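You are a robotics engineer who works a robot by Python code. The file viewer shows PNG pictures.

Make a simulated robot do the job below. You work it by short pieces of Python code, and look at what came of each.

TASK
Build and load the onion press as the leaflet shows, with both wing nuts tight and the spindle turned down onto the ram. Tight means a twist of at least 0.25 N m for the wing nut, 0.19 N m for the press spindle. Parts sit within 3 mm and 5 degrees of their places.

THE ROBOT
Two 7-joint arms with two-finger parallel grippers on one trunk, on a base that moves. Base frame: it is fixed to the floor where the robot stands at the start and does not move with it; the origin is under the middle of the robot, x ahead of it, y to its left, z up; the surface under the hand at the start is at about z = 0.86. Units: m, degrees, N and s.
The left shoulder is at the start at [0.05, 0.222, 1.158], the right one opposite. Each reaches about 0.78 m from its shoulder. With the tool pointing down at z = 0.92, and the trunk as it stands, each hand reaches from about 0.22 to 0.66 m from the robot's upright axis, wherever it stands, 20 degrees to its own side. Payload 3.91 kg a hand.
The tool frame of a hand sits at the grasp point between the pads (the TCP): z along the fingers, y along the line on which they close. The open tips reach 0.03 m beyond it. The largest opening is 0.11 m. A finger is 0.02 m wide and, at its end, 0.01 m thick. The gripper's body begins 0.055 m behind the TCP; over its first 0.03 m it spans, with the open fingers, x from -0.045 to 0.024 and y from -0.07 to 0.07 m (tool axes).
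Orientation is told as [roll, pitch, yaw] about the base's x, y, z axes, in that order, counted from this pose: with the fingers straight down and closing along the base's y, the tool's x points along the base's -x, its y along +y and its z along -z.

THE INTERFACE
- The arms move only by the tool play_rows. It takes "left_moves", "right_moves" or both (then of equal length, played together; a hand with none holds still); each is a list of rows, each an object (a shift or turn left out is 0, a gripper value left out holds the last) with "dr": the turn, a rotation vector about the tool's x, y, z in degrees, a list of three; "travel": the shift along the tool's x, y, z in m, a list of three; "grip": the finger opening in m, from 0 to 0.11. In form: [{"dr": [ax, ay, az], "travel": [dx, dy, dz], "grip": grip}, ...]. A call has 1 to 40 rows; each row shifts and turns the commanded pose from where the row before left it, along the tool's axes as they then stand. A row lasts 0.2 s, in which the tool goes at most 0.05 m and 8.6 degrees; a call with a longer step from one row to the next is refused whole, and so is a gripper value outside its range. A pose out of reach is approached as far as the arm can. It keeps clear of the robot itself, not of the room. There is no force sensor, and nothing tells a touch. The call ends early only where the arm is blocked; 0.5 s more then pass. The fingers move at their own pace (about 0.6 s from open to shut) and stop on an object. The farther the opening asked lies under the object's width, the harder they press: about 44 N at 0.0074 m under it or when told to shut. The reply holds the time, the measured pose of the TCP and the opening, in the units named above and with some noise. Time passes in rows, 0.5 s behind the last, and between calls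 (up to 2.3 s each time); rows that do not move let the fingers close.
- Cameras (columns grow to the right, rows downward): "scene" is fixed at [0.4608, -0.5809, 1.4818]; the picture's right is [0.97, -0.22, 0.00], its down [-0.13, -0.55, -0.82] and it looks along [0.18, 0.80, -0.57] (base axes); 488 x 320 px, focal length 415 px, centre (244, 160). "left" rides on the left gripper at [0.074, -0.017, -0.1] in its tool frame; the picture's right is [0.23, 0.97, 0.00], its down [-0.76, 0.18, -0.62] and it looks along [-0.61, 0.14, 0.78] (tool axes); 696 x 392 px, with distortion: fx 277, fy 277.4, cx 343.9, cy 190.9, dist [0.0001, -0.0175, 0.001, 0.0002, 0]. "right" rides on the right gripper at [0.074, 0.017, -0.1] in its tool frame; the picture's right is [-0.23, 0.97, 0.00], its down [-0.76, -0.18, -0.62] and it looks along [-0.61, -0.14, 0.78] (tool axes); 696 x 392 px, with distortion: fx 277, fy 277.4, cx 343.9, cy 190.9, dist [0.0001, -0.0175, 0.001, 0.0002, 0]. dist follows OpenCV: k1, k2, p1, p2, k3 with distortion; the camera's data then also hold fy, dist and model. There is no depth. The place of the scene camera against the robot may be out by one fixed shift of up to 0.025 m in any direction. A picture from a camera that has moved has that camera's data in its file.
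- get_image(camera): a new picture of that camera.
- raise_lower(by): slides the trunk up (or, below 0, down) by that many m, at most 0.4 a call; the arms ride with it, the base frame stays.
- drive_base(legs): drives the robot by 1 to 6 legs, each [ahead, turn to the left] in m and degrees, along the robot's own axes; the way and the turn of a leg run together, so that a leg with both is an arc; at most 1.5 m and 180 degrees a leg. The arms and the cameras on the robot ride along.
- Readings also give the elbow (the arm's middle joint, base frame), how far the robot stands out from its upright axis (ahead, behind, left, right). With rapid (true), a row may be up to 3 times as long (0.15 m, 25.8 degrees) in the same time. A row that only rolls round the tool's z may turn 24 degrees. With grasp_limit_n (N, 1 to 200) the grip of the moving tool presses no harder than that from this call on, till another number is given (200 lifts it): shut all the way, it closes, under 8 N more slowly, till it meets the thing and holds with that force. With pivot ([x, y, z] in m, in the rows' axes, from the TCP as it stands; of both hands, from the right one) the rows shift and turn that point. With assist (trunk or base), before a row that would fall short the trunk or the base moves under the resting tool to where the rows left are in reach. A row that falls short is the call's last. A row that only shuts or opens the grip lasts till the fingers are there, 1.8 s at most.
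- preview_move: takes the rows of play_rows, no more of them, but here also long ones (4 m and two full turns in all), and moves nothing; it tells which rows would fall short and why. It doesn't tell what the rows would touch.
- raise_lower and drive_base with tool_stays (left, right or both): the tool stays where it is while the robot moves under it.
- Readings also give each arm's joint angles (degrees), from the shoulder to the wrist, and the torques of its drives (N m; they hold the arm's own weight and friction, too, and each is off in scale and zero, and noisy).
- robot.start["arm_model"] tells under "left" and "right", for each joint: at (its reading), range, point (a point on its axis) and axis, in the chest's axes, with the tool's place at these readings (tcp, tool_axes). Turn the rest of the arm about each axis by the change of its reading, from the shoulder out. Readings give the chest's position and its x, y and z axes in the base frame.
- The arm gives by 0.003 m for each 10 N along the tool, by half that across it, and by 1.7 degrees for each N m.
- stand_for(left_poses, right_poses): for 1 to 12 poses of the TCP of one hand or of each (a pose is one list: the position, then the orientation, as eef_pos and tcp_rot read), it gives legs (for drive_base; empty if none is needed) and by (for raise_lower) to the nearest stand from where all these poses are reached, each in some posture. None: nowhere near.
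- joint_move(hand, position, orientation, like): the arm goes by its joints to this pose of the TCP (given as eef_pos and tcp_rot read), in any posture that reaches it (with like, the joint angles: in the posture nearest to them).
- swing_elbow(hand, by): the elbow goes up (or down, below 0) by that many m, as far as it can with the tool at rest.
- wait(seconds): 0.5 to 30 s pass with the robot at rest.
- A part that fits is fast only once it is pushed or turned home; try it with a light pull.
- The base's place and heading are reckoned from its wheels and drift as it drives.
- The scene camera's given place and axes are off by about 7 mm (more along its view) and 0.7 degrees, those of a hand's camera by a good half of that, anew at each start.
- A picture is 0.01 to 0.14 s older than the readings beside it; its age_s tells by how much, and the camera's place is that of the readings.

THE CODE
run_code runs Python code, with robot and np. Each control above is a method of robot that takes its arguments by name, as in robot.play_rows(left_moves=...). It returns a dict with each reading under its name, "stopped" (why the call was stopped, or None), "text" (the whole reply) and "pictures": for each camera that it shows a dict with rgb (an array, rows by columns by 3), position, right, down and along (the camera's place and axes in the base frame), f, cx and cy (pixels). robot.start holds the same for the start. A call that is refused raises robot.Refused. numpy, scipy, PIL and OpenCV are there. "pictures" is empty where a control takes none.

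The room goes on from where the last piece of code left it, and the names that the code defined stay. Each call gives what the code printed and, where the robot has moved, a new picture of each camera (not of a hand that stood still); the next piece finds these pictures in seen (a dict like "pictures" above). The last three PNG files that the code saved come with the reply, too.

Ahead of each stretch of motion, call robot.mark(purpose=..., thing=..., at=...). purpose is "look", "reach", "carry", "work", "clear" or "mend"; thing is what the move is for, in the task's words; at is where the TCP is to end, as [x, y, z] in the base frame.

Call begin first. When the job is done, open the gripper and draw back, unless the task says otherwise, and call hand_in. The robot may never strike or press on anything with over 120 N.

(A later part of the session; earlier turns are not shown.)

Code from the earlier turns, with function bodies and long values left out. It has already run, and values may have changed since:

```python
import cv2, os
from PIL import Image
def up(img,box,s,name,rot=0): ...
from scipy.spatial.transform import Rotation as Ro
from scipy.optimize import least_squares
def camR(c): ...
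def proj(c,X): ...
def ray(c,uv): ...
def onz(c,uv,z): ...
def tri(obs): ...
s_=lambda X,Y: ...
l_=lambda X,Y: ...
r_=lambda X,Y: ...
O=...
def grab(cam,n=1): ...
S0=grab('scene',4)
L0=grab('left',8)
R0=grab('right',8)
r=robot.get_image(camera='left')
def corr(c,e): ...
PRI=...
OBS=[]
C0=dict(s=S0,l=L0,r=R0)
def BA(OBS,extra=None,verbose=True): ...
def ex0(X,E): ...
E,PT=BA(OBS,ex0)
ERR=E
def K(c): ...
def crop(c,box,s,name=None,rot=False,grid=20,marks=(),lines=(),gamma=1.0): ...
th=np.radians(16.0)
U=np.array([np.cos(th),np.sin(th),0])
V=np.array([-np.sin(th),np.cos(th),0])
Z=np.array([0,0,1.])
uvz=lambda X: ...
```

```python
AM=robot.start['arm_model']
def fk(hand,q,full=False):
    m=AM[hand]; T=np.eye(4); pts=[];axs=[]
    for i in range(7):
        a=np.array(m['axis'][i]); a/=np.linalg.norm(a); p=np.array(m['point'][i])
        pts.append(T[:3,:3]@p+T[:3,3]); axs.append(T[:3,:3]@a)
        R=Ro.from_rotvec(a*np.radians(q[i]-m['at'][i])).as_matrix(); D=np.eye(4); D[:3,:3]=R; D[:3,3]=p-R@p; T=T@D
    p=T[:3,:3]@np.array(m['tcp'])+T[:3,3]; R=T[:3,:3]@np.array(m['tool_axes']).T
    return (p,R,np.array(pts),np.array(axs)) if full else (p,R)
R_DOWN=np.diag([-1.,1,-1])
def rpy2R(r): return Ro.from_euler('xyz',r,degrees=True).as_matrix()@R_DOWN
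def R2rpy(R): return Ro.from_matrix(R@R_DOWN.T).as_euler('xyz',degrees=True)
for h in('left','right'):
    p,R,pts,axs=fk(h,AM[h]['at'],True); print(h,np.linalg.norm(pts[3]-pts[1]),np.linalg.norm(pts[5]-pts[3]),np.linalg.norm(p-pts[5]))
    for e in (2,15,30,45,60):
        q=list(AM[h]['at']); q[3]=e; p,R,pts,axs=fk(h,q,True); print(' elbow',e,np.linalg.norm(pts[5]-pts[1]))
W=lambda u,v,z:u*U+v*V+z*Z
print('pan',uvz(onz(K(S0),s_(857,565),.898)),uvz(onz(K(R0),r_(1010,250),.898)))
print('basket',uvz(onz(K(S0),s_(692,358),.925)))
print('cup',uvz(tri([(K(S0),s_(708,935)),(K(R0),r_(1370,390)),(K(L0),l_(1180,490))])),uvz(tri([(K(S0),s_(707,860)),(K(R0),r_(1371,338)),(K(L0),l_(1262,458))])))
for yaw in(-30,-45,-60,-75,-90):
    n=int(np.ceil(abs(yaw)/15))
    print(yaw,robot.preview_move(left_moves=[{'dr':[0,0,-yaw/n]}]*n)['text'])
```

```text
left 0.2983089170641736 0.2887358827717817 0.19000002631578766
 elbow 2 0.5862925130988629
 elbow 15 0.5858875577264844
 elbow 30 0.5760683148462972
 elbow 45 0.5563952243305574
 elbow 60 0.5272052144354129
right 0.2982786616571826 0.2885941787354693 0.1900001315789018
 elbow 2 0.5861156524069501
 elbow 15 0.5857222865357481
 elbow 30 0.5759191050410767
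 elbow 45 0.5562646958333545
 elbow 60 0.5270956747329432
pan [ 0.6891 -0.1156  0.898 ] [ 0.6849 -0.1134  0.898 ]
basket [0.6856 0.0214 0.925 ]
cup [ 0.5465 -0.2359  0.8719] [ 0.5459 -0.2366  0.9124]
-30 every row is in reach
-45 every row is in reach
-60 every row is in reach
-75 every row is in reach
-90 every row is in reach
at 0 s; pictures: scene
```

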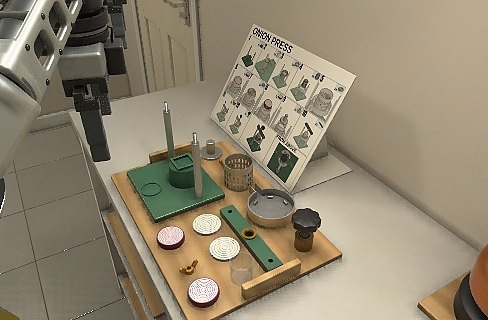

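```python
def mkTC(sg):
    a=np.radians(13.225)*sg; t=np.arcsin(0.6234)
    right=np.array([np.sin(a),np.cos(a),0]); h=np.array([-np.cos(a),np.sin(a),0])
    along=h*np.sin(t)+np.array([0,0,1])*np.cos(t); down=np.cross(along,right)
    return -h*0.076+np.array([0,0,-.1]),np.array([right,down,along])
TC={'left':mkTC(1),'right':mkTC(-1)}
def toolpose(c):
    t,M=TC[c['cam']]; R=camR(c).T@M; Uu,_,Vt=np.linalg.svd(R); R=Uu@Vt
    return c['position']-R@t,R
for c in(L0,R0):
    p,R=toolpose(c); print(p,R2rpy(R))
CMD={'left':toolpose(L0),'right':toolpose(R0)}
LOG=[]
def rows_from(h,poses,grips=None):
    p,R=CMD[h]; rows=[]
    for i,(q,Q) in enumerate(poses):
        row={'travel':[float(x) for x in R.T@(q-p)],'dr':[float(x) for x in np.degrees(Ro.from_matrix(R.T@Q).as_rotvec())]}
        row['travel']=[0.0 if abs(x)<1e-9 else x for x in row['travel']]; row['dr']=[0.0 if abs(x)<1e-7 else x for x in row['dr']]
        if grips is not None and grips[i] is not None: row['grip']=float(grips[i])
        rows.append(row); p,R=q,Q
    return rows
def show(r,hs=('left','right')):
    print('t',r.get('time_s'),'stopped',r['stopped'],'chest',r.get('chest position'))
    for h in hs:
        print(' ',h,'uvz',uvz(np.array(r[h+'_eef_pos'])),'cmd',uvz(CMD[h][0]),'rot',r[h+'_tcp_rot'],'cmd',np.round(R2rpy(CMD[h][1]),1),'open',r[h+'_opening'],'\n    q',r[h+'_joint angles'],'tau',r[h+'_joint torques'])
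def play(L=None,R=None,gL=None,gR=None,quiet=False,**kw):
    global LAST
    n=max(len(L or []),len(R or [])); a={}
    for h,ps,g in(('left',L,gL),('right',R,gR)):
        if ps:
            g=list(g or [None]*len(ps))+[None]*(n-len(ps)); ps=list(ps)+[ps[-1]]*(n-len(ps))
            a[h+'_moves']=rows_from(h,ps,g)
    r=robot.play_rows(**a,**kw)
    if L: CMD['left']=L[-1]
    if R: CMD['right']=R[-1]
    LAST=r; LOG.append({k:v for k,v in r.items() if k!='pictures'})
    if not quiet: show(r,[h for h in('left','right') if h+'_moves' in a])
    if r['stopped']: print(r['text'])
    return r
def Rz(a): return Ro.from_euler('z',a,degrees=True).as_matrix()
def ease(n):
    t=np.arange(1,n+1)/n; return t*t*(3-2*t)
p,R=CMD['left']
robot.mark(purpose='look',thing='gap between the base and the table',at=[float(x) for x in p])
r=play(L=[(p,Rz(-75*s)@R) for s in ease(6)])
print(r['text']); print(r['pictures'].keys())
L1=grab('left',3); print(toolpose(L1)[0],R2rpy(toolpose(L1)[1]))
```

```text
[0.4286 0.3566 1.2126] [ 0.0398  0.0084 -0.0266]
[ 0.4    -0.0471  1.2166] [ 0.0765 -0.0227 -0.028 ]
t 1.6 stopped None chest [-0.0008, -0.0, 1.158]
  left uvz [0.5094 0.2253 1.2126] cmd [0.5103 0.2247 1.2126] rot [0.0, -0.3, -75.1] cmd [  0.   0. -75.] open 0.11 
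    q [-30.5, 129.5, 48.2, 81.3, 122.4, -103.7, -53.8] tau [8.23, 6.1, 5.4, -2.56, -0.15, -0.17, -0.27]
time_s: 1.6
left_eef_pos: [0.4276, 0.357, 1.2126]
left_tcp_rot: [0.0, -0.3, -75.1]
left_opening: 0.11
left_joint angles: [-30.5, 129.5, 48.2, 81.3, 122.4, -103.7, -53.8]
left_joint torques: [8.23, 6.1, 5.4, -2.56, -0.15, -0.17, -0.27]
left_elbow: [0.1611, 0.4399, 1.3238]
right_eef_pos: [0.4021, -0.0465, 1.2163]
right_tcp_rot: [0.0, 0.0, 0.0]
right_opening: 0.1101
right_joint angles: [117.4, 18.0, -78.7, 83.4, -64.7, 111.1, -107.2]
right_joint torques: [9.8, 0.79, 5.54, -2.63, -0.14, -0.01, 0.02]
right_elbow: [0.3045, -0.2975, 1.2972]
left joints allow a turn about the tool's z of: [120.0, -240.0]
trunk travel left (down, up): [-0.4, 0.082]
robot x, y, heading: [0.0039, -0.0012, 0.0]
stands out: [0.498, 0.293, 0.513, 0.361]
chest position: [-0.0008, -0.0, 1.158]
chest axes: [[1.0, 0.0, 0.0], [0.0, 1.0, 0.0], [0.0, 0.0, 1.0]]
dict_keys([])
[0.4275 0.3561 1.2132] [  0.0728  -0.1181 -75.259 ]
at 2 s; pictures: scene, left
```

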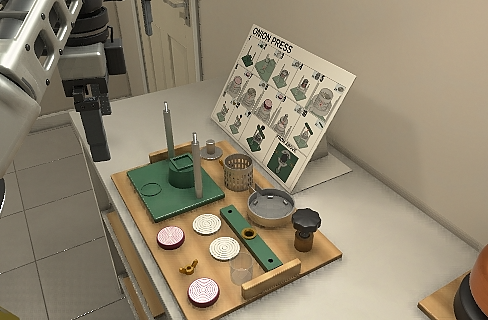

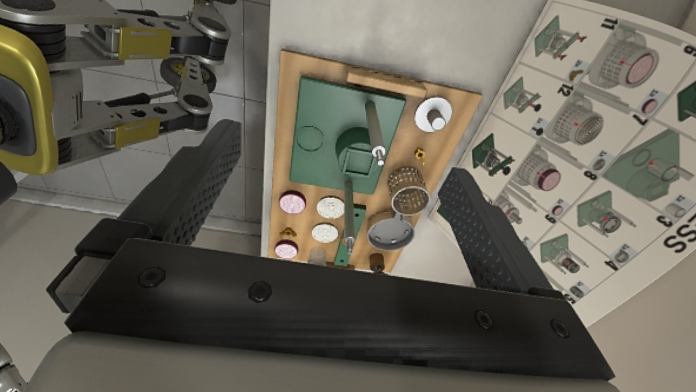

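```python
crop(L1,(0,0,300,230),4.5,'a.png',gamma=.6)
im=crop(L1,(430,0,696,320),4.5,None,grid=0)
Image.fromarray(im).rotate(118,expand=True,resample=Image.BICUBIC).save('b.png')
crop(L1,(260,40,490,275),5,'c.png')
```

```text
at 2 s; pictures: a.png, b.png, c.png
```

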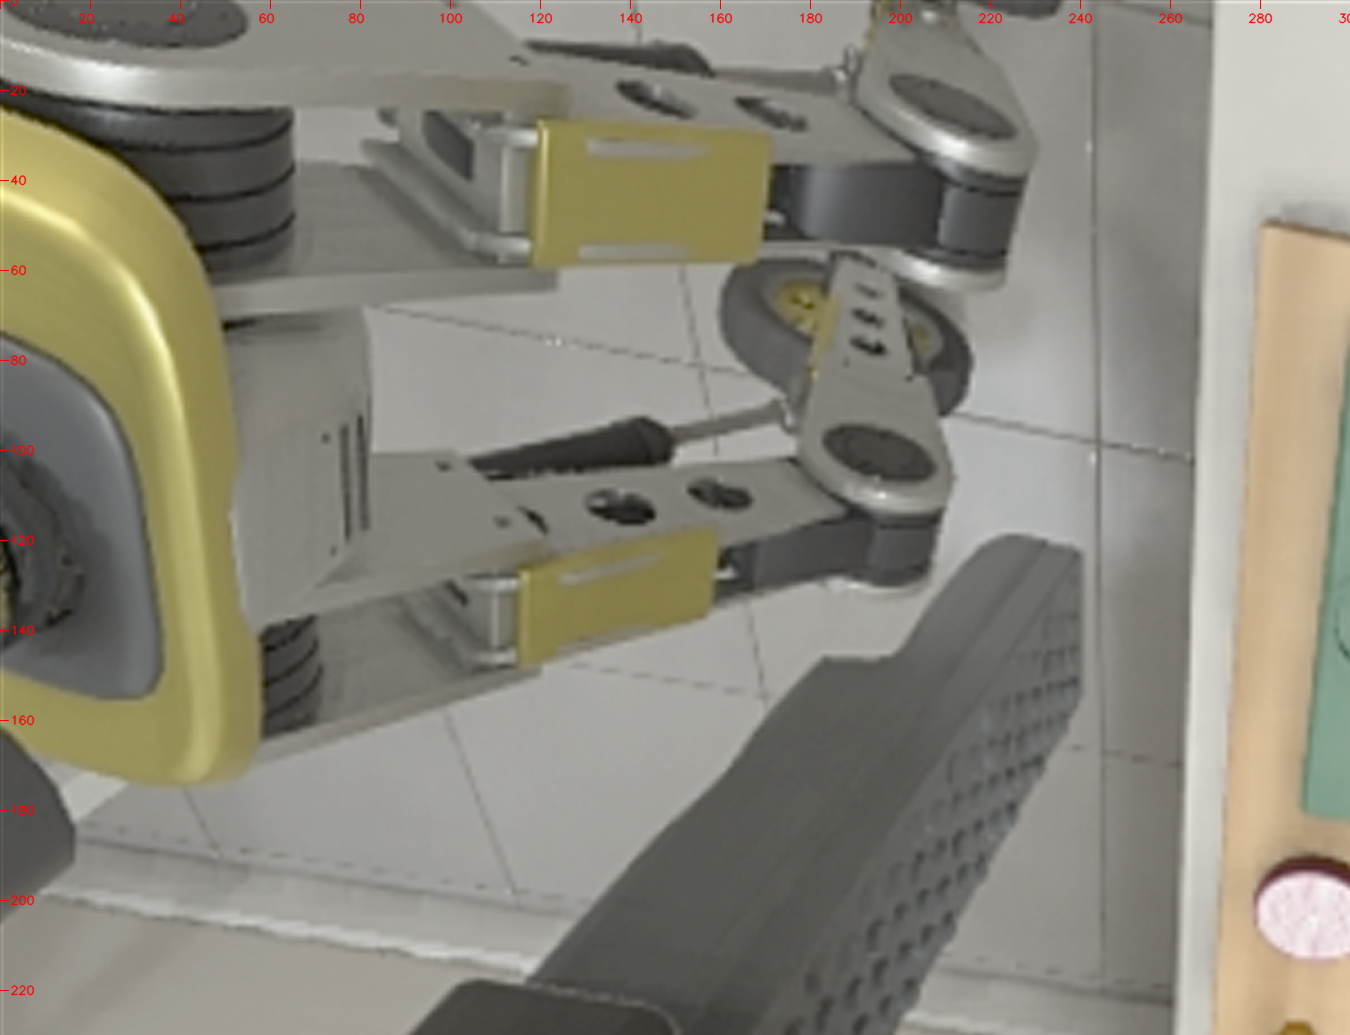

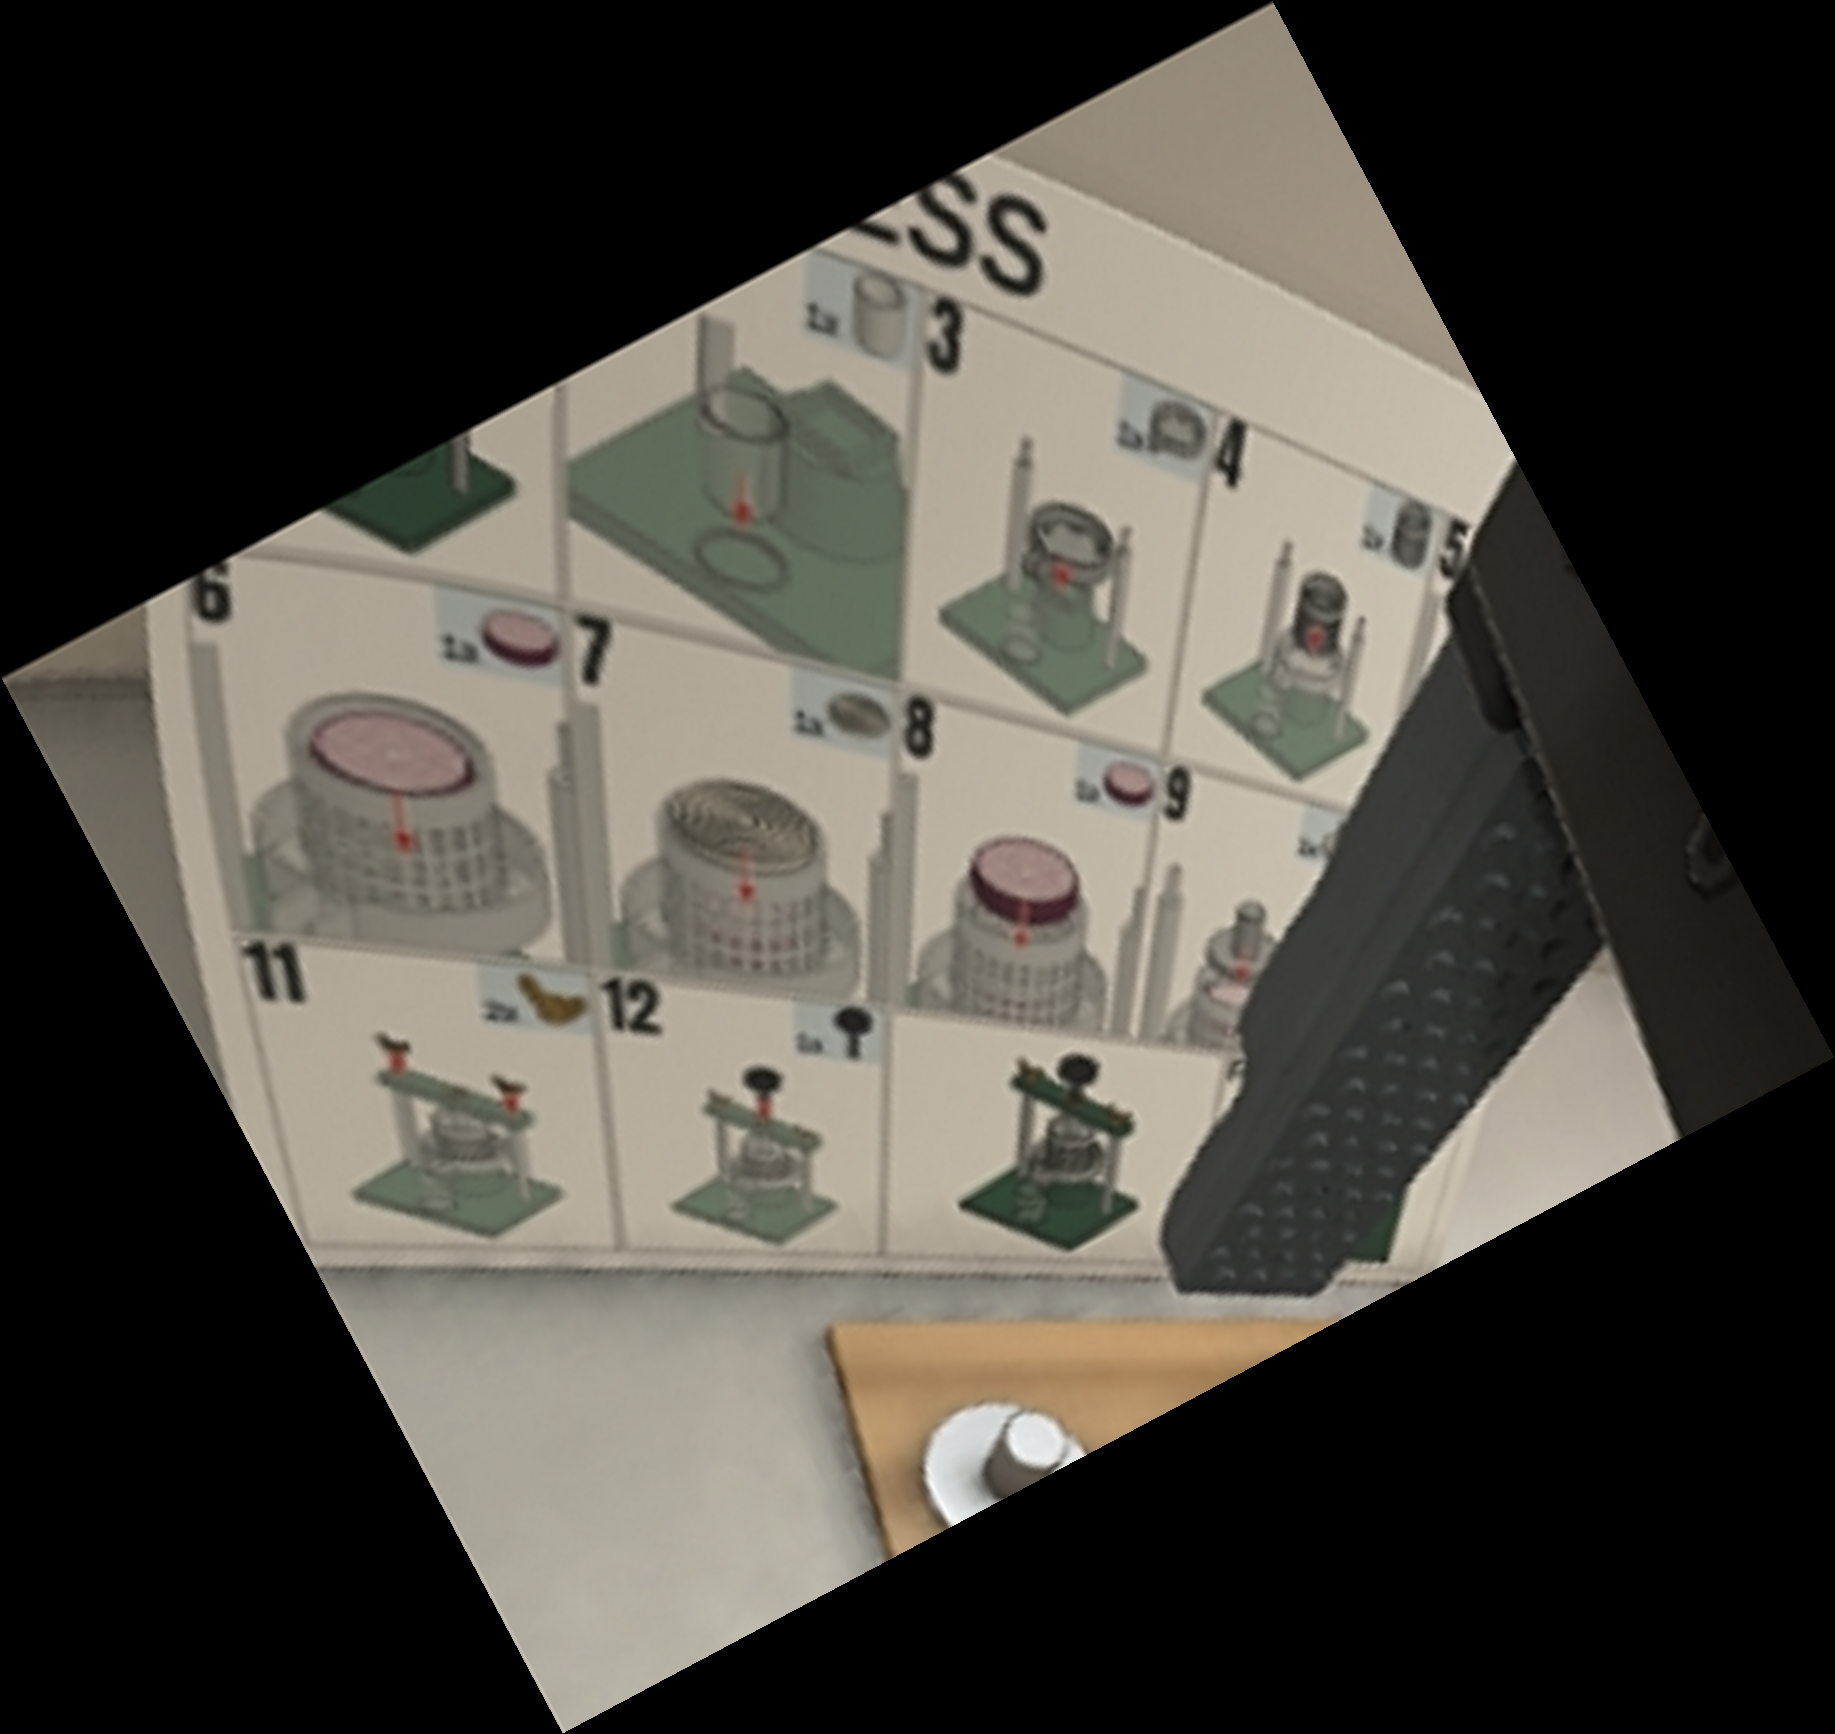

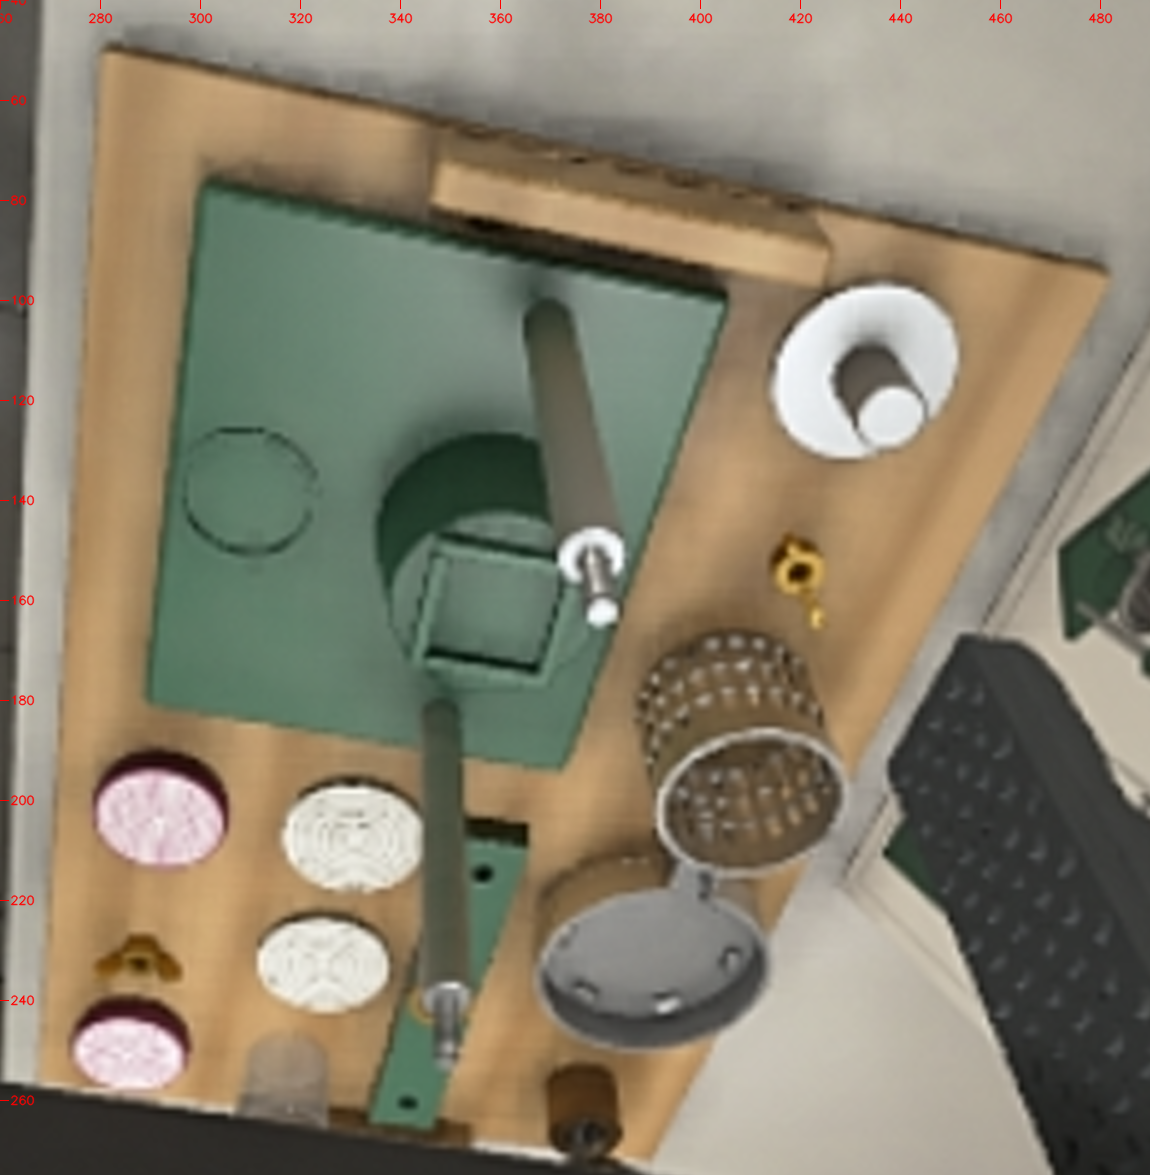

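```python
c=K(L1)
f=lambda p:np.r_[proj(c,[p[0],p[1],p[2]])-(226,48),proj(c,[p[0],-p[1],p[2]])-(209,121)]
s=least_squares(f,[.25,.12,.4]); print('knee',s.x,s.fun)
print('right wheel',[onz(c,uv,.1) for uv in[(215,84),(188,75),(160,68)]])
m_=lambda X,Y:(260+X/5,40+Y/5)
for n,xy in dict(postL=(601,610),postR=(446,1056),ring=(249,491),onA=(160,817),onB=(130,1052),matA=(355,838),matB=(323,965),holeA=(483,873),holeB=(407,1102),ram=(891,417),nutB=(800,572),bNR=(146,702),bFR=(563,769),bFL=(728,298),tFL=(1109,271)).items():
    OBS.append((n,L1,np.array(m_(*xy)),.7))
E,PT=BA(OBS,ex0); ERR=E
for n,X in PT.items(): print(n,uvz(X))
```

```text
knee [0.1845 0.1224 0.4628] [ 0.3567  0.0883 -0.4176 -0.1009]
right wheel [array([ 0.0862, -0.1706,  0.1   ]), array([-0.0231, -0.1854,  0.1   ]), array([-0.1321, -0.2098,  0.1   ])]
scene [  2.7581 -10.1614  21.7911] [-0.2707  0.9779  0.7113] sd [5.4422 5.1383 6.3924] [0.2825 0.3128 0.2523]
left [-0.2378 -4.4247 -1.4494] [ 0.0577 -0.0512 -0.0404] sd [1.1423 1.8933 1.9519] [0.1321 0.1644 0.1746]
right [-0.4167  1.2579 -1.9844] [-0.1234 -0.005  -0.2651] sd [1.9434 1.7908 2.217 ] [0.21   0.2134 0.1924]
bFL [0.5469 0.3331 0.8893] sd [1.2 0.9 3.9] ['l[ 0.2 -0.1]', 'r[-0.   0.2]', 'l[-0.1 -0. ]']
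bFR [0.6007 0.1483 0.8893] sd [1.8 1.7 3.9] ['s[-0.  -0.1]', 'l[0.2 0.1]', 'l[-0.3  0.2]']
bNR [0.4454 0.1032 0.8893] sd [1.1 1.7 3.9] ['s[0.3 0.4]', 'l[-0.8  0.3]', 'r[ 0.7 -1.1]', 'l[0.7 0.1]']
barC [0.6208 0.0131 0.8948] sd [2.1 2.3 4. ] ['s[-0.  0.]', 'l[-0.   0.1]', 'r[-0.  -0.1]']
holeA [0.5994 0.0877 0.8913] sd [1.9 2.  4. ] ['s[ 0.1 -0. ]', 'r[-0.1 -0. ]', 'l[ 0.  -0.2]']
holeB [ 0.6427 -0.0618  0.8913] sd [2.4 2.8 4. ] ['s[ 0.1 -0.4]', 'l[-0.2 -0.1]', 'r[-0.2 -0.1]', 'l[ 0.3 -0.2]']
knob [ 0.7215 -0.0266  0.9481] sd [2.9 2.7 3.8] ['s[-0.1  0.5]', 'l[-0.2  0.3]', 'r[ 0.5 -0.2]']
matA [0.5469 0.0724 0.8828] sd [1.5 1.9 4. ] ['s[-0.1  0. ]', 'l[0.1 0.1]', 'r[-0.1  0. ]', 'l[-0.1  0. ]']
matB [ 0.5685 -0.0024  0.8828] sd [1.8 2.4 4. ] ['s[-0.  -0.2]', 'l[ 0.  -0.3]', 'r[-0.2  0.3]', 'l[ 0.1 -0.2]']
nutA [ 0.4939 -0.0365  0.8851] sd [1.6 2.6 4. ] ['s[-0.2 -0.1]', 'l[ 0.2 -0.1]', 'r[-0.3  0.2]']
nutB [0.6292 0.2634 0.8851] sd [1.8 1.2 4. ] ['l[-0.2  0.6]', 'r[ 0.  -0.3]', 'l[-0.2 -0.2]']
onA [0.4702 0.0502 0.8881] sd [1.3 2.  3.9] ['s[-0.3 -0. ]', 'l[0.3 0.1]', 'r[-0.4  0.1]', 'l[ 0. -0.]']
onB [ 0.5116 -0.0948  0.8881] sd [1.8 2.9 3.9] ['s[-0.2 -0.2]', 'l[ 0.1 -0.2]', 'r[-0.1  0.4]', 'l[0.  0.1]']
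postL [0.5017 0.3007 1.0546] sd [1.  0.9 3.2] ['s[ 0.3 -0.3]', 'l[-0.3 -0.3]', 'l[ 0.2 -0.3]']
postR [0.545  0.1508 1.0546] sd [1.5 1.7 3.2] ['s[ 0.1 -0.2]', 'l[ 0.1 -0.4]', 'l[0.2 0.5]']
ram [0.6032 0.332  0.9145] sd [1.6 1.  4.1] ['s[0.2 0.4]', 'l[-0. -0.]', 'r[0.3 0.4]', 'l[-0.3 -0.2]']
ring [0.4419 0.2033 0.8898] sd [0.9 1.1 3.9] ['s[-0.3  0.6]', 'l[0.2 0.1]', 'r[-0.   0.5]', 'l[-0.5 -0.4]']
tFL [0.655  0.3937 0.8738] sd [2.1 1.2 4.4] ['s[ 0.3 -0.1]', 'l[ 0.1 -0. ]', 'r[-0.1 -0.8]', 'l[0.3 0.3]']
tFR [ 0.7869 -0.0656  0.8738] sd [3.7 3.2 4.4] ['s[-0.1 -0.1]', 'r[-0.1  0.2]']
bFL [0.6175 0.1695 0.8893]
bFR [ 0.6183 -0.023   0.8893]
bNR [ 0.4566 -0.0235  0.8893]
barC [ 0.6004 -0.1585  0.8948]
holeA [ 0.6004 -0.0809  0.8913]
holeB [ 0.6008 -0.2365  0.8913]
knob [ 0.6862 -0.2244  0.9481]
matA [ 0.5456 -0.0811  0.8828]
matB [ 0.5458 -0.159   0.8828]
nutA [ 0.4647 -0.1712  0.8851]
nutB [0.6775 0.0798 0.8851]
onA [ 0.4658 -0.0814  0.8881]
onB [ 0.4656 -0.2322  0.8881]
postL [0.5652 0.1507 1.0546]
postR [ 0.5655 -0.0053  1.0546]
ram [0.6713 0.1529 0.9145]
ring [0.4808 0.0736 0.8898]
tFL [0.7381 0.1979 0.8738]
tFR [ 0.7383 -0.28    0.8738]
at 2 s; pictures: none, as the robot has not moved
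```

```python
robot.mark(purpose='reach',thing='onion press parts (stand square to the table)',at=[0.536,0.085,1.217])
r=robot.drive_base(legs=[[0.14,16.0]])
print(r['text'])
L2=grab('left',6); R2=grab('right',6); S2=grab('scene',2)
for c in(L2,R2):
    p,R=toolpose(c); print(p,uvz(p),R2rpy(R))
print(S2['position'])
```

```text
time_s: 7.3
left_eef_pos: [0.4477, 0.46, 1.2131]
left_tcp_rot: [0.1, -0.2, -61.6]
left_opening: 0.11
left_joint angles: [-30.5, 129.5, 48.2, 81.4, 122.4, -103.7, -53.6]
left_joint torques: [8.72, 6.33, 4.89, -2.61, -0.11, -0.13, -0.21]
left_elbow: [0.1721, 0.4818, 1.325]
right_eef_pos: [0.5145, 0.0602, 1.2164]
right_tcp_rot: [0.0, 0.0, 13.3]
right_opening: 0.1101
right_joint angles: [117.4, 18.0, -78.7, 83.4, -64.7, 111.1, -107.2]
right_joint torques: [9.58, 1.13, 5.65, -2.67, -0.15, 0.02, -0.05]
right_elbow: [0.479, -0.2011, 1.2981]
trunk travel left (down, up): [-0.4, 0.082]
robot x, y, heading: [0.1161, 0.0132, 13.5]
stands out: [0.498, 0.293, 0.513, 0.361]
chest position: [0.1157, 0.0145, 1.1575]
chest axes: [[0.9728, 0.2318, 0.0], [-0.2318, 0.9728, 0.0], [0.0, 0.0, 1.0]]
stopped in leg 1: the robot was blocked (the scanner: something stands in the base's way); the commanded pose is now the measured one
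[0.4474 0.4601 1.2134] [0.5569 0.3189 1.2134] [ -0.0206  -0.1012 -61.6496]
[0.5161 0.06   1.217 ] [ 0.5126 -0.0846  1.217 ] [ 0.0471  0.0135 13.5529]
[ 0.4608 -0.5809  1.4818]
at 7 s; pictures: scene, right, left
```

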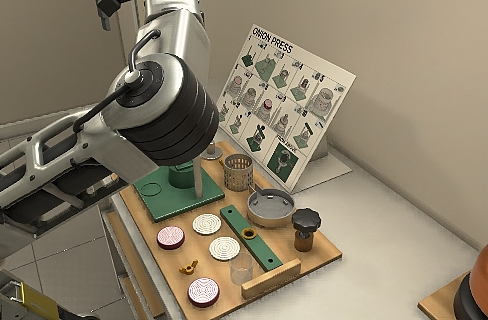

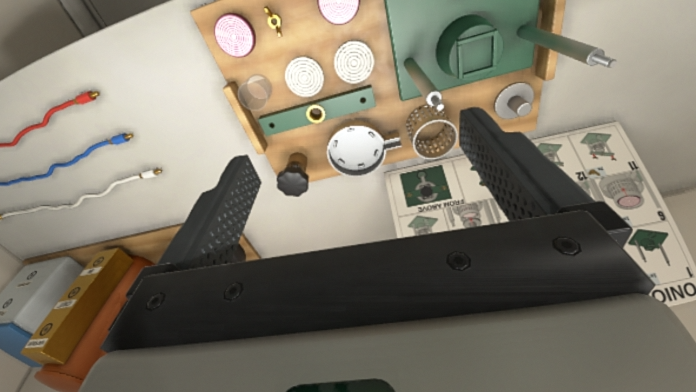

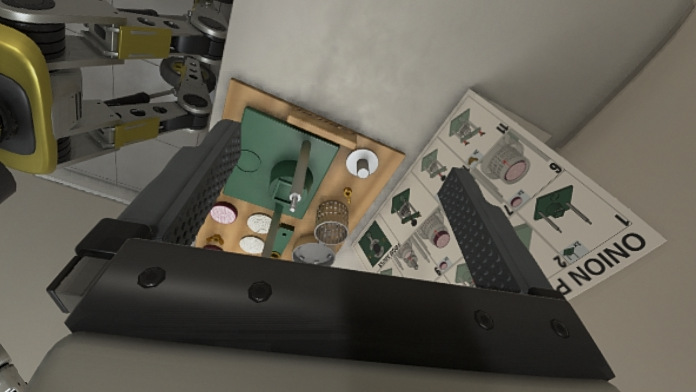

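```python
crop(R2,(180,0,420,210),5,'a.png')
crop(R2,(380,0,630,180),5,'b.png')
crop(L2,(190,70,420,270),5,'c.png')
```

```text
at 7 s; pictures: a.png, b.png, c.png
```

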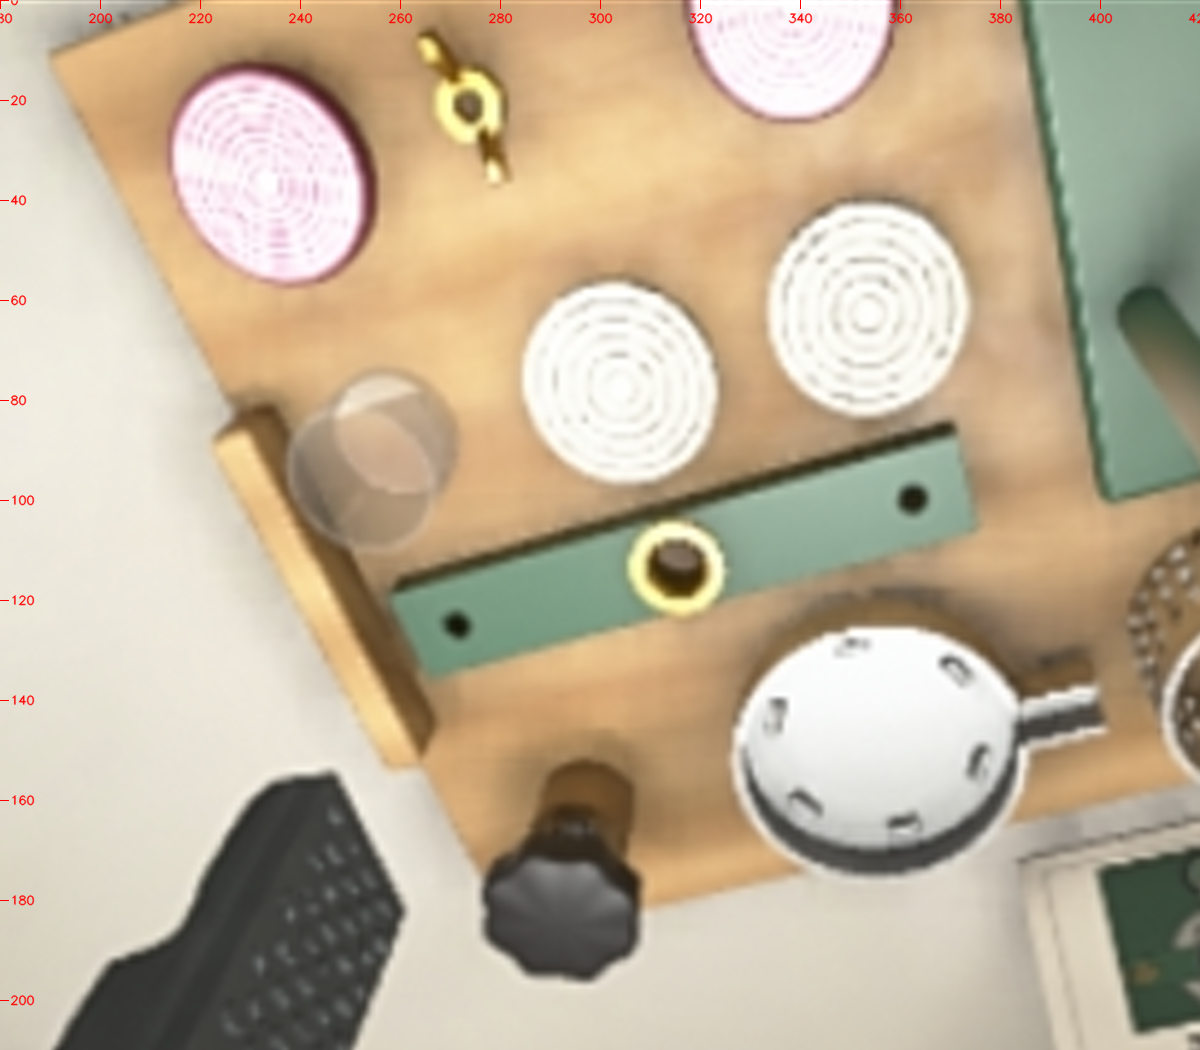

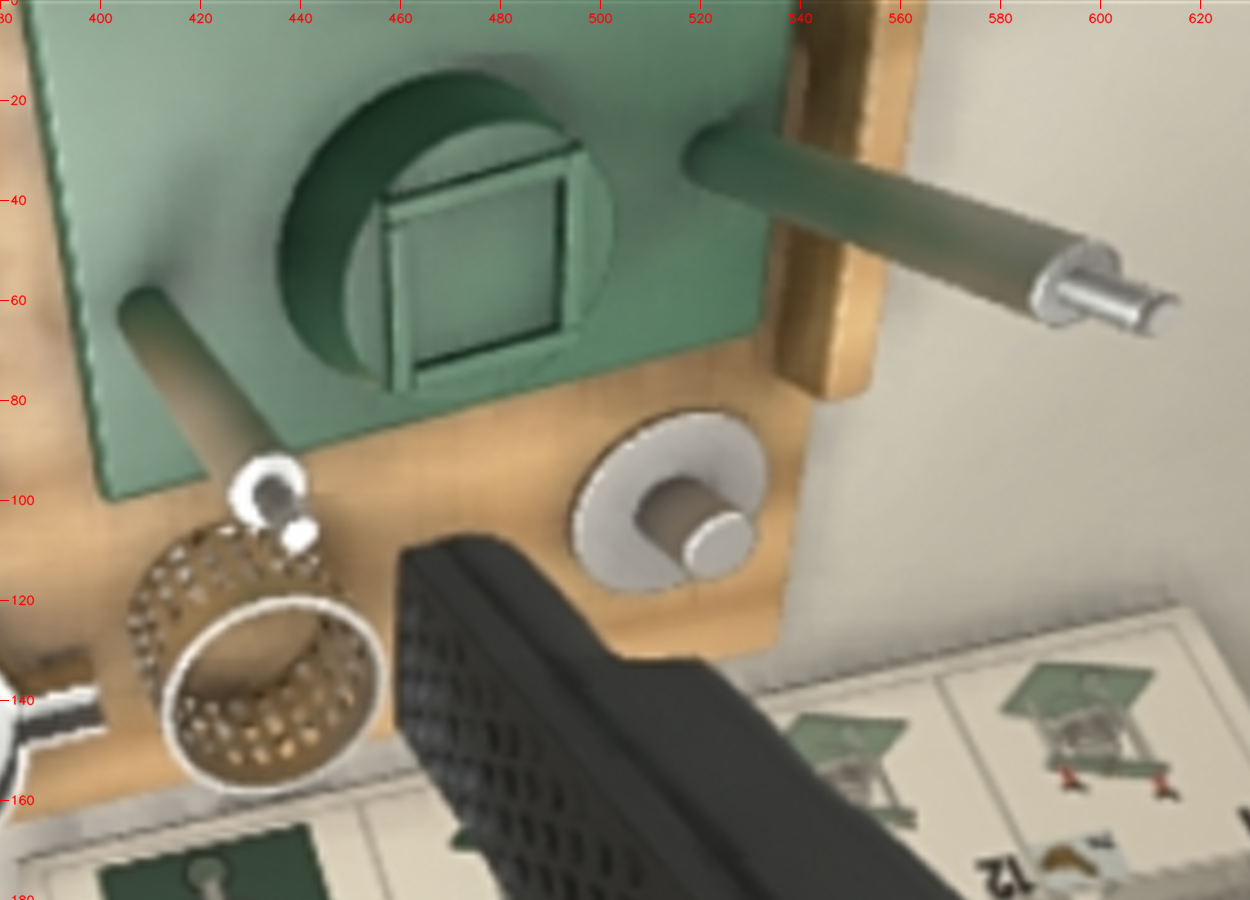

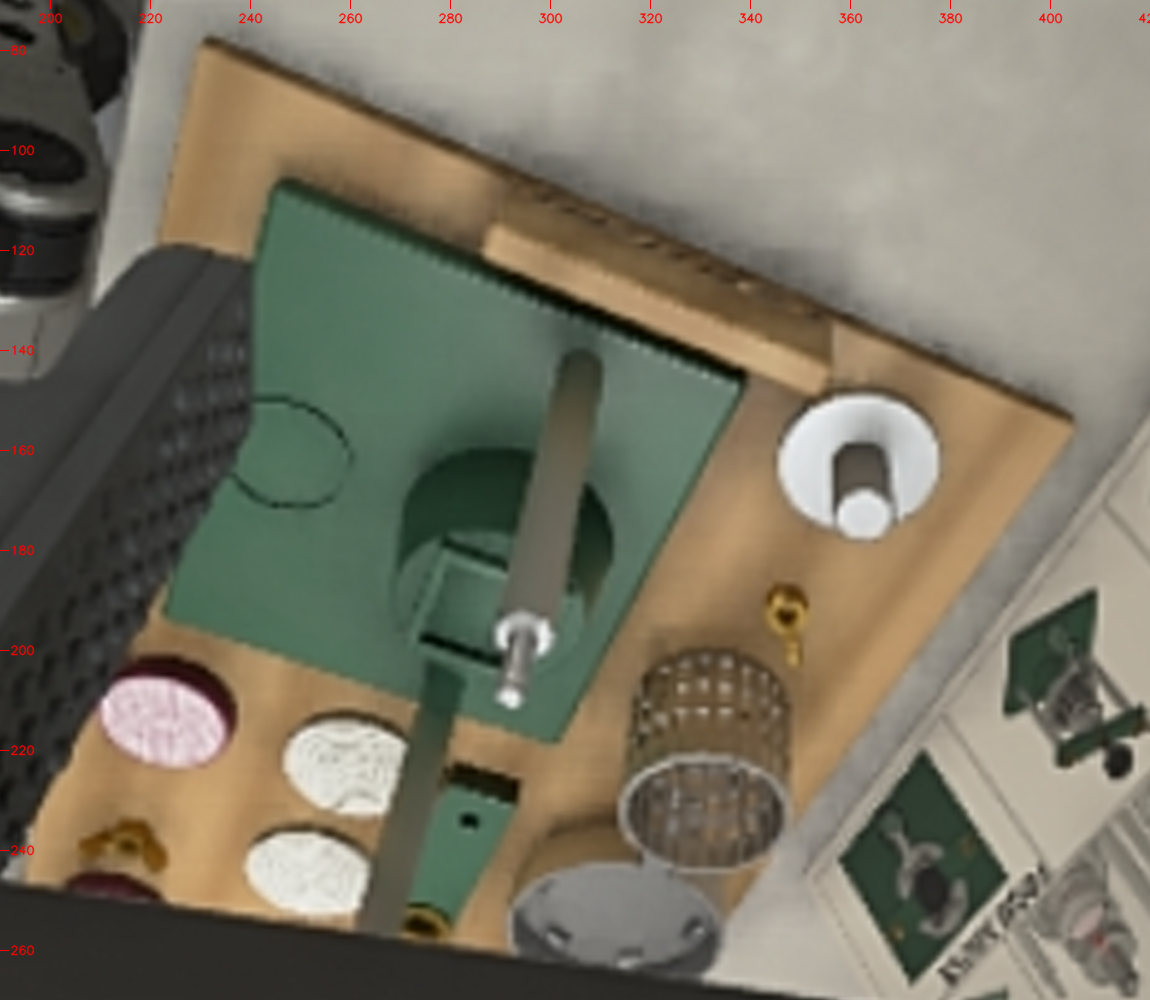

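```python
from scipy.ndimage import map_coordinates, gaussian_filter
Q=np.array([U,V,Z])   # base -> uvz
PAR={}; PRIOR={}; BLK={}; PICS={}
def setp(k,v,sig=None):
    PAR[k]=np.array(v,float)
    if sig is not None: PRIOR[k]=(np.array(v,float),np.array(sig,float)*np.ones(len(v)))
for c in('scene','left','right'):
    setp('m_'+c,np.zeros(6),PRI[c]*(1.3 if c!='scene' else 1.2)); PAR['m_'+c]=ERR[c].copy()
setp('pre',np.zeros(3),[.004,.004,np.radians(.6)])
def addpic(name,c,pre=False):
    c=dict(c); c['name']=name; c['pre']=pre; PICS[name]=c
    if c['cam']!='scene': setp('p_'+name,np.zeros(6),np.r_[[.0004]*3,[np.radians(.06)]*3])
    return c
def pkeys(n):
    c=PICS[n]; return ['m_'+c['cam']]+(['p_'+n] if c['cam']!='scene' else [])+(['pre'] if c['pre'] else [])
def rod(v):
    return cv2.Rodrigues(np.asarray(v,float))[0]
def CAM(n,P=None):
    P=P or PAR; c=PICS[n]; e=P['m_'+c['cam']]
    if c['cam']!='scene': e=e+P['p_'+n]
    M=camR(c); pos=c['position']+e[:3]@M; M=rod(e[3:]).T@M
    if c['pre']:
        d=P['pre']; Rr=rod([0,0,d[2]]); pos=Rr@pos+[d[0],d[1],0]; M=M@Rr.T
    q=dict(c); q['position']=Q@pos; q['right'],q['down'],q['along']=M@Q.T
    return q
def circ(p,a): return np.stack([p[0]+p[3]*np.cos(a),p[1]+p[3]*np.sin(a),p[2]+0*a],-1)
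def circres(c,p,pts):
    X=onz(c,pts,p[2]); a=np.arctan2(X[:,1]-p[1],X[:,0]-p[0])
    for it in range(2):
        q=proj(c,circ(p,a)); t=(proj(c,circ(p,a+1e-4))-q)/1e-4; n2=np.sum(t*t,1)
        if it==0: a=a+np.clip(np.sum((pts-q)*t,1)/n2,-.3,.3)
    t/=np.sqrt(n2)[:,None]; d=pts-q
    return d[:,0]*t[:,1]-d[:,1]*t[:,0]
def addpt(f,n,uv,s=.6):
    uv=np.array(uv,float)
    BLK[(f,n)]=(pkeys(n)+[f],lambda P:(proj(CAM(n,P),P[f][:3])-uv)/s,s)
EDG={}
def addcirc(f,n,pts,s=.3):
    EDG[(f,n)]=pts; s=s*np.sqrt(max(len(pts)/10,1))
    BLK[(f,n)]=(pkeys(n)+[f],lambda P:circres(CAM(n,P),P[f],pts)/s,s)
def addcon(name,keys,fn): BLK[('con',name)]=(keys,lambda P:np.atleast_1d(fn(P)),1)
def same(a,b,idx,s=.0002):
    addcon(a+b+str(idx),[a,b],lambda P:(P[a][idx]-P[b][idx])/s)
SD={}
def solve(it=6,only=None):
    blks={k:b for k,b in BLK.items() if only is None or any(x in only for x in b[0])}
    keys=sorted({k for b in blks.values() for k in b[0] if only is None or k in only}); off={};N=0
    for k in keys: off[k]=N; N+=len(PAR[k])
    for _ in range(it):
        H=np.eye(N)*1.0; g=np.zeros(N)
        for bk,(ks,fn,s) in blks.items():
            r0=fn(PAR); J=[];ix=[]
            for k in ks:
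                if k not in off: continue
                for j in range(len(PAR[k])):
                    o=PAR[k][j]; PAR[k][j]=o+1e-6; J.append((fn(PAR)-r0)/1e-6); PAR[k][j]=o; ix.append(off[k]+j)
            J=np.array(J).T
            if bk[0]=='con': w=np.ones(len(r0))
            elif bk in EDG:
                e=r0*s; w=1/(1+((e-np.median(e))/max(.4,1.5*np.median(np.abs(e-np.median(e)))))**2)
            else: w=1/np.sqrt(1+(r0/2)**2)
            H[np.ix_(ix,ix)]+=J.T@(J*w[:,None]); g[ix]+=J.T@(w*r0)
        for k,(m,s) in PRIOR.items():
            if k in off:
                i=np.arange(off[k],off[k]+len(m)); H[i,i]+=1/s**2; g[i]+=(PAR[k]-m)/s**2
        C=np.linalg.inv(H); d=-C@g
        for k in keys: PAR[k]=PAR[k]+d[off[k]:off[k]+len(PAR[k])]
        if np.abs(d).max()<2e-5: break
    for k in keys: SD[k]=np.sqrt(np.diag(C))[off[k]:off[k]+len(PAR[k])]
def report(keys=None):
    for k in keys or [k for k in PAR if k in SD]:
        if k[:2] in('m_','p_'): print(k,np.round(PAR[k][:3]*1000,1),np.round(np.degrees(PAR[k][3:]),2),'sd',np.round(SD[k][:3]*1000,1),np.round(np.degrees(SD[k][3:]),2)); continue
        s=' '.join('%s:%.2f'%(b[1],np.sqrt(np.mean((BLK[b][1](PAR)*BLK[b][2])**2))) for b in BLK if b[0]==k)
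        print(k,np.round(PAR[k]*1000,1),'sd',np.round(SD[k]*1000,1),s)
for n,c,pre in(('S0',S0,False),('L0',L0,True),('R0',R0,True),('L1',L1,True),('L2',L2,False),('R2',R2,False)): addpic(n,c,pre)
nm={id(S0):'S0',id(L0):'L0',id(R0):'R0',id(L1):'L1'}
for n,X in PT.items(): setp(n,uvz(X))
for f,c,uv,s in OBS: addpt(f,nm[id(c)],uv,.7)
a_=lambda X,Y:(180+X/5,Y/5); b_=lambda X,Y:(380+X/5,Y/5); c_=lambda X,Y:(190+X/5,70+Y/5)
for f,uv in dict(onB=a_(267,184),nutA=a_(468,105),matA=a_(867,313),matB=a_(620,388),holeA=a_(912,499),holeB=a_(457,625),barC=a_(676,568),bFR=b_(110,502),bFL=b_(757,331),postR=b_(298,535),postL=b_(1160,315),ram=b_(720,544),tFL=b_(777,646)).items(): addpt(f,'R2',uv,.5)
for f,uv in dict(postL=c_(511,696),ram=c_(863,514),nutB=c_(787,615),holeA=c_(469,820),bFR=c_(557,744),bFL=c_(747,383),bNR=c_(164,617),tFL=c_(1075,424),nutA=c_(128,845),onA=c_(165,721)).items(): addpt(f,'L2',uv,.5)
for a,b in(('postL','postR'),('onA','onB'),('matA','matB'),('holeA','holeB'),('nutA','nutB'),('bNR','bFR'),('bNR','bFL'),('tFL','tFR')): same(a,b,[2])
solve(); report()
```

```text
m_scene [  4.8 -12.2  20.8] [-0.31  0.8   0.62] sd [5.4 5.2 7. ] [0.27 0.29 0.25]
m_left [-0.5 -3.5 -1.9] [ 0.1   0.03 -0.03] sd [1.2 1.7 2.1] [0.12 0.18 0.19]
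m_right [-0.9  1.6 -1.7] [-0.07  0.04 -0.14] sd [2.4 1.9 2.3] [0.17 0.2  0.2 ]
pre [-0.2 -0.7  3.9] sd [0.8 1.3 1.9] 
p_L0 [-0. -0. -0.] [-0.01 -0.02  0.01] sd [0.4 0.4 0.4] [0.06 0.06 0.06]
p_R0 [-0.1  0.1 -0.1] [-0.02 -0.01 -0.02] sd [0.4 0.4 0.4] [0.06 0.06 0.06]
p_L1 [ 0.  -0.1 -0.1] [ 0.02 -0.   -0.  ] sd [0.4 0.4 0.4] [0.05 0.05 0.06]
p_L2 [-0.  -0.   0.1] [-0.01  0.02 -0.01] sd [0.4 0.4 0.4] [0.05 0.05 0.06]
p_R2 [ 0.  -0.1  0. ] [0.01 0.01 0.02] sd [0.4 0.4 0.4] [0.06 0.06 0.06]
bFL [617.7 171.4 889.4] sd [1.3 1.3 3.8] L0:0.24 R0:0.26 L1:0.23 R2:0.11 L2:0.25
bFR [618.7 -20.5 889.4] sd [1.7 2.3 3.8] S0:0.22 L0:0.51 L1:0.09 R2:0.30 L2:0.12
bNR [456.2 -22.4 889.4] sd [1.7 2.4 3.8] S0:0.43 L0:0.56 R0:1.09 L1:0.32 L2:0.36
barC [ 600.9 -157.3  894.8] sd [2.1 3.2 3.9] S0:0.14 L0:0.17 R0:0.10 R2:0.18
holeA [600.4 -79.6 891.4] sd [1.9 2.7 3.9] S0:0.09 R0:0.20 L1:0.24 R2:0.04 L2:0.26
holeB [ 601.5 -235.   891.4] sd [2.4 3.8 3.9] S0:0.30 L0:0.30 R0:0.16 L1:0.13 R2:0.15
knob [ 687.3 -222.7  948. ] sd [2.7 3.7 3.7] S0:0.48 L0:0.28 R0:0.45
matA [545.9 -79.9 882.9] sd [1.8 2.7 3.9] S0:0.08 L0:0.06 R0:0.13 L1:0.17 R2:0.09
matB [ 546.4 -157.7  882.9] sd [2.  3.2 3.9] S0:0.16 L0:0.23 R0:0.27 L1:0.12 R2:0.02
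nutA [ 465.1 -170.4  885.2] sd [2.1 3.3 3.9] S0:0.04 L0:0.19 R0:0.39 R2:0.13 L2:0.09
nutB [677.5  81.7 885.2] sd [1.7 1.9 3.9] L0:0.56 R0:0.19 L1:0.20 L2:0.06
onA [466.  -80.3 888.2] sd [1.8 2.7 3.8] S0:0.14 L0:0.23 R0:0.29 L1:0.05 L2:0.03
onB [ 466.8 -231.2  888.2] sd [2.3 3.7 3.8] S0:0.23 L0:0.10 R0:0.57 L1:0.13 R2:0.22
postL [ 564.2  152.4 1056. ] sd [1.1 1.3 2.9] S0:0.36 L0:0.33 L1:0.18 R2:0.18 L2:0.25
postR [ 565.4   -2.9 1056. ] sd [1.5 2.1 2.9] S0:0.48 L0:0.33 L1:0.49 R2:0.21
ram [671.  154.9 914.3] sd [1.5 1.4 3.8] S0:0.50 L0:0.09 R0:0.17 L1:0.35 R2:0.23 L2:0.10
ring [480.4  74.8 890.8] sd [1.4 1.8 3.9] S0:0.34 L0:0.12 R0:0.35 L1:0.42
tFL [737.8 200.3 873.9] sd [1.9 1.4 4.1] S0:0.27 L0:0.07 R0:0.65 L1:0.30 R2:0.18 L2:0.14
tFR [ 739.5 -278.3  873.9] sd [3.4 4.2 4.1] S0:0.17 R0:0.28
at 7 s; pictures: none, as the robot has not moved
```

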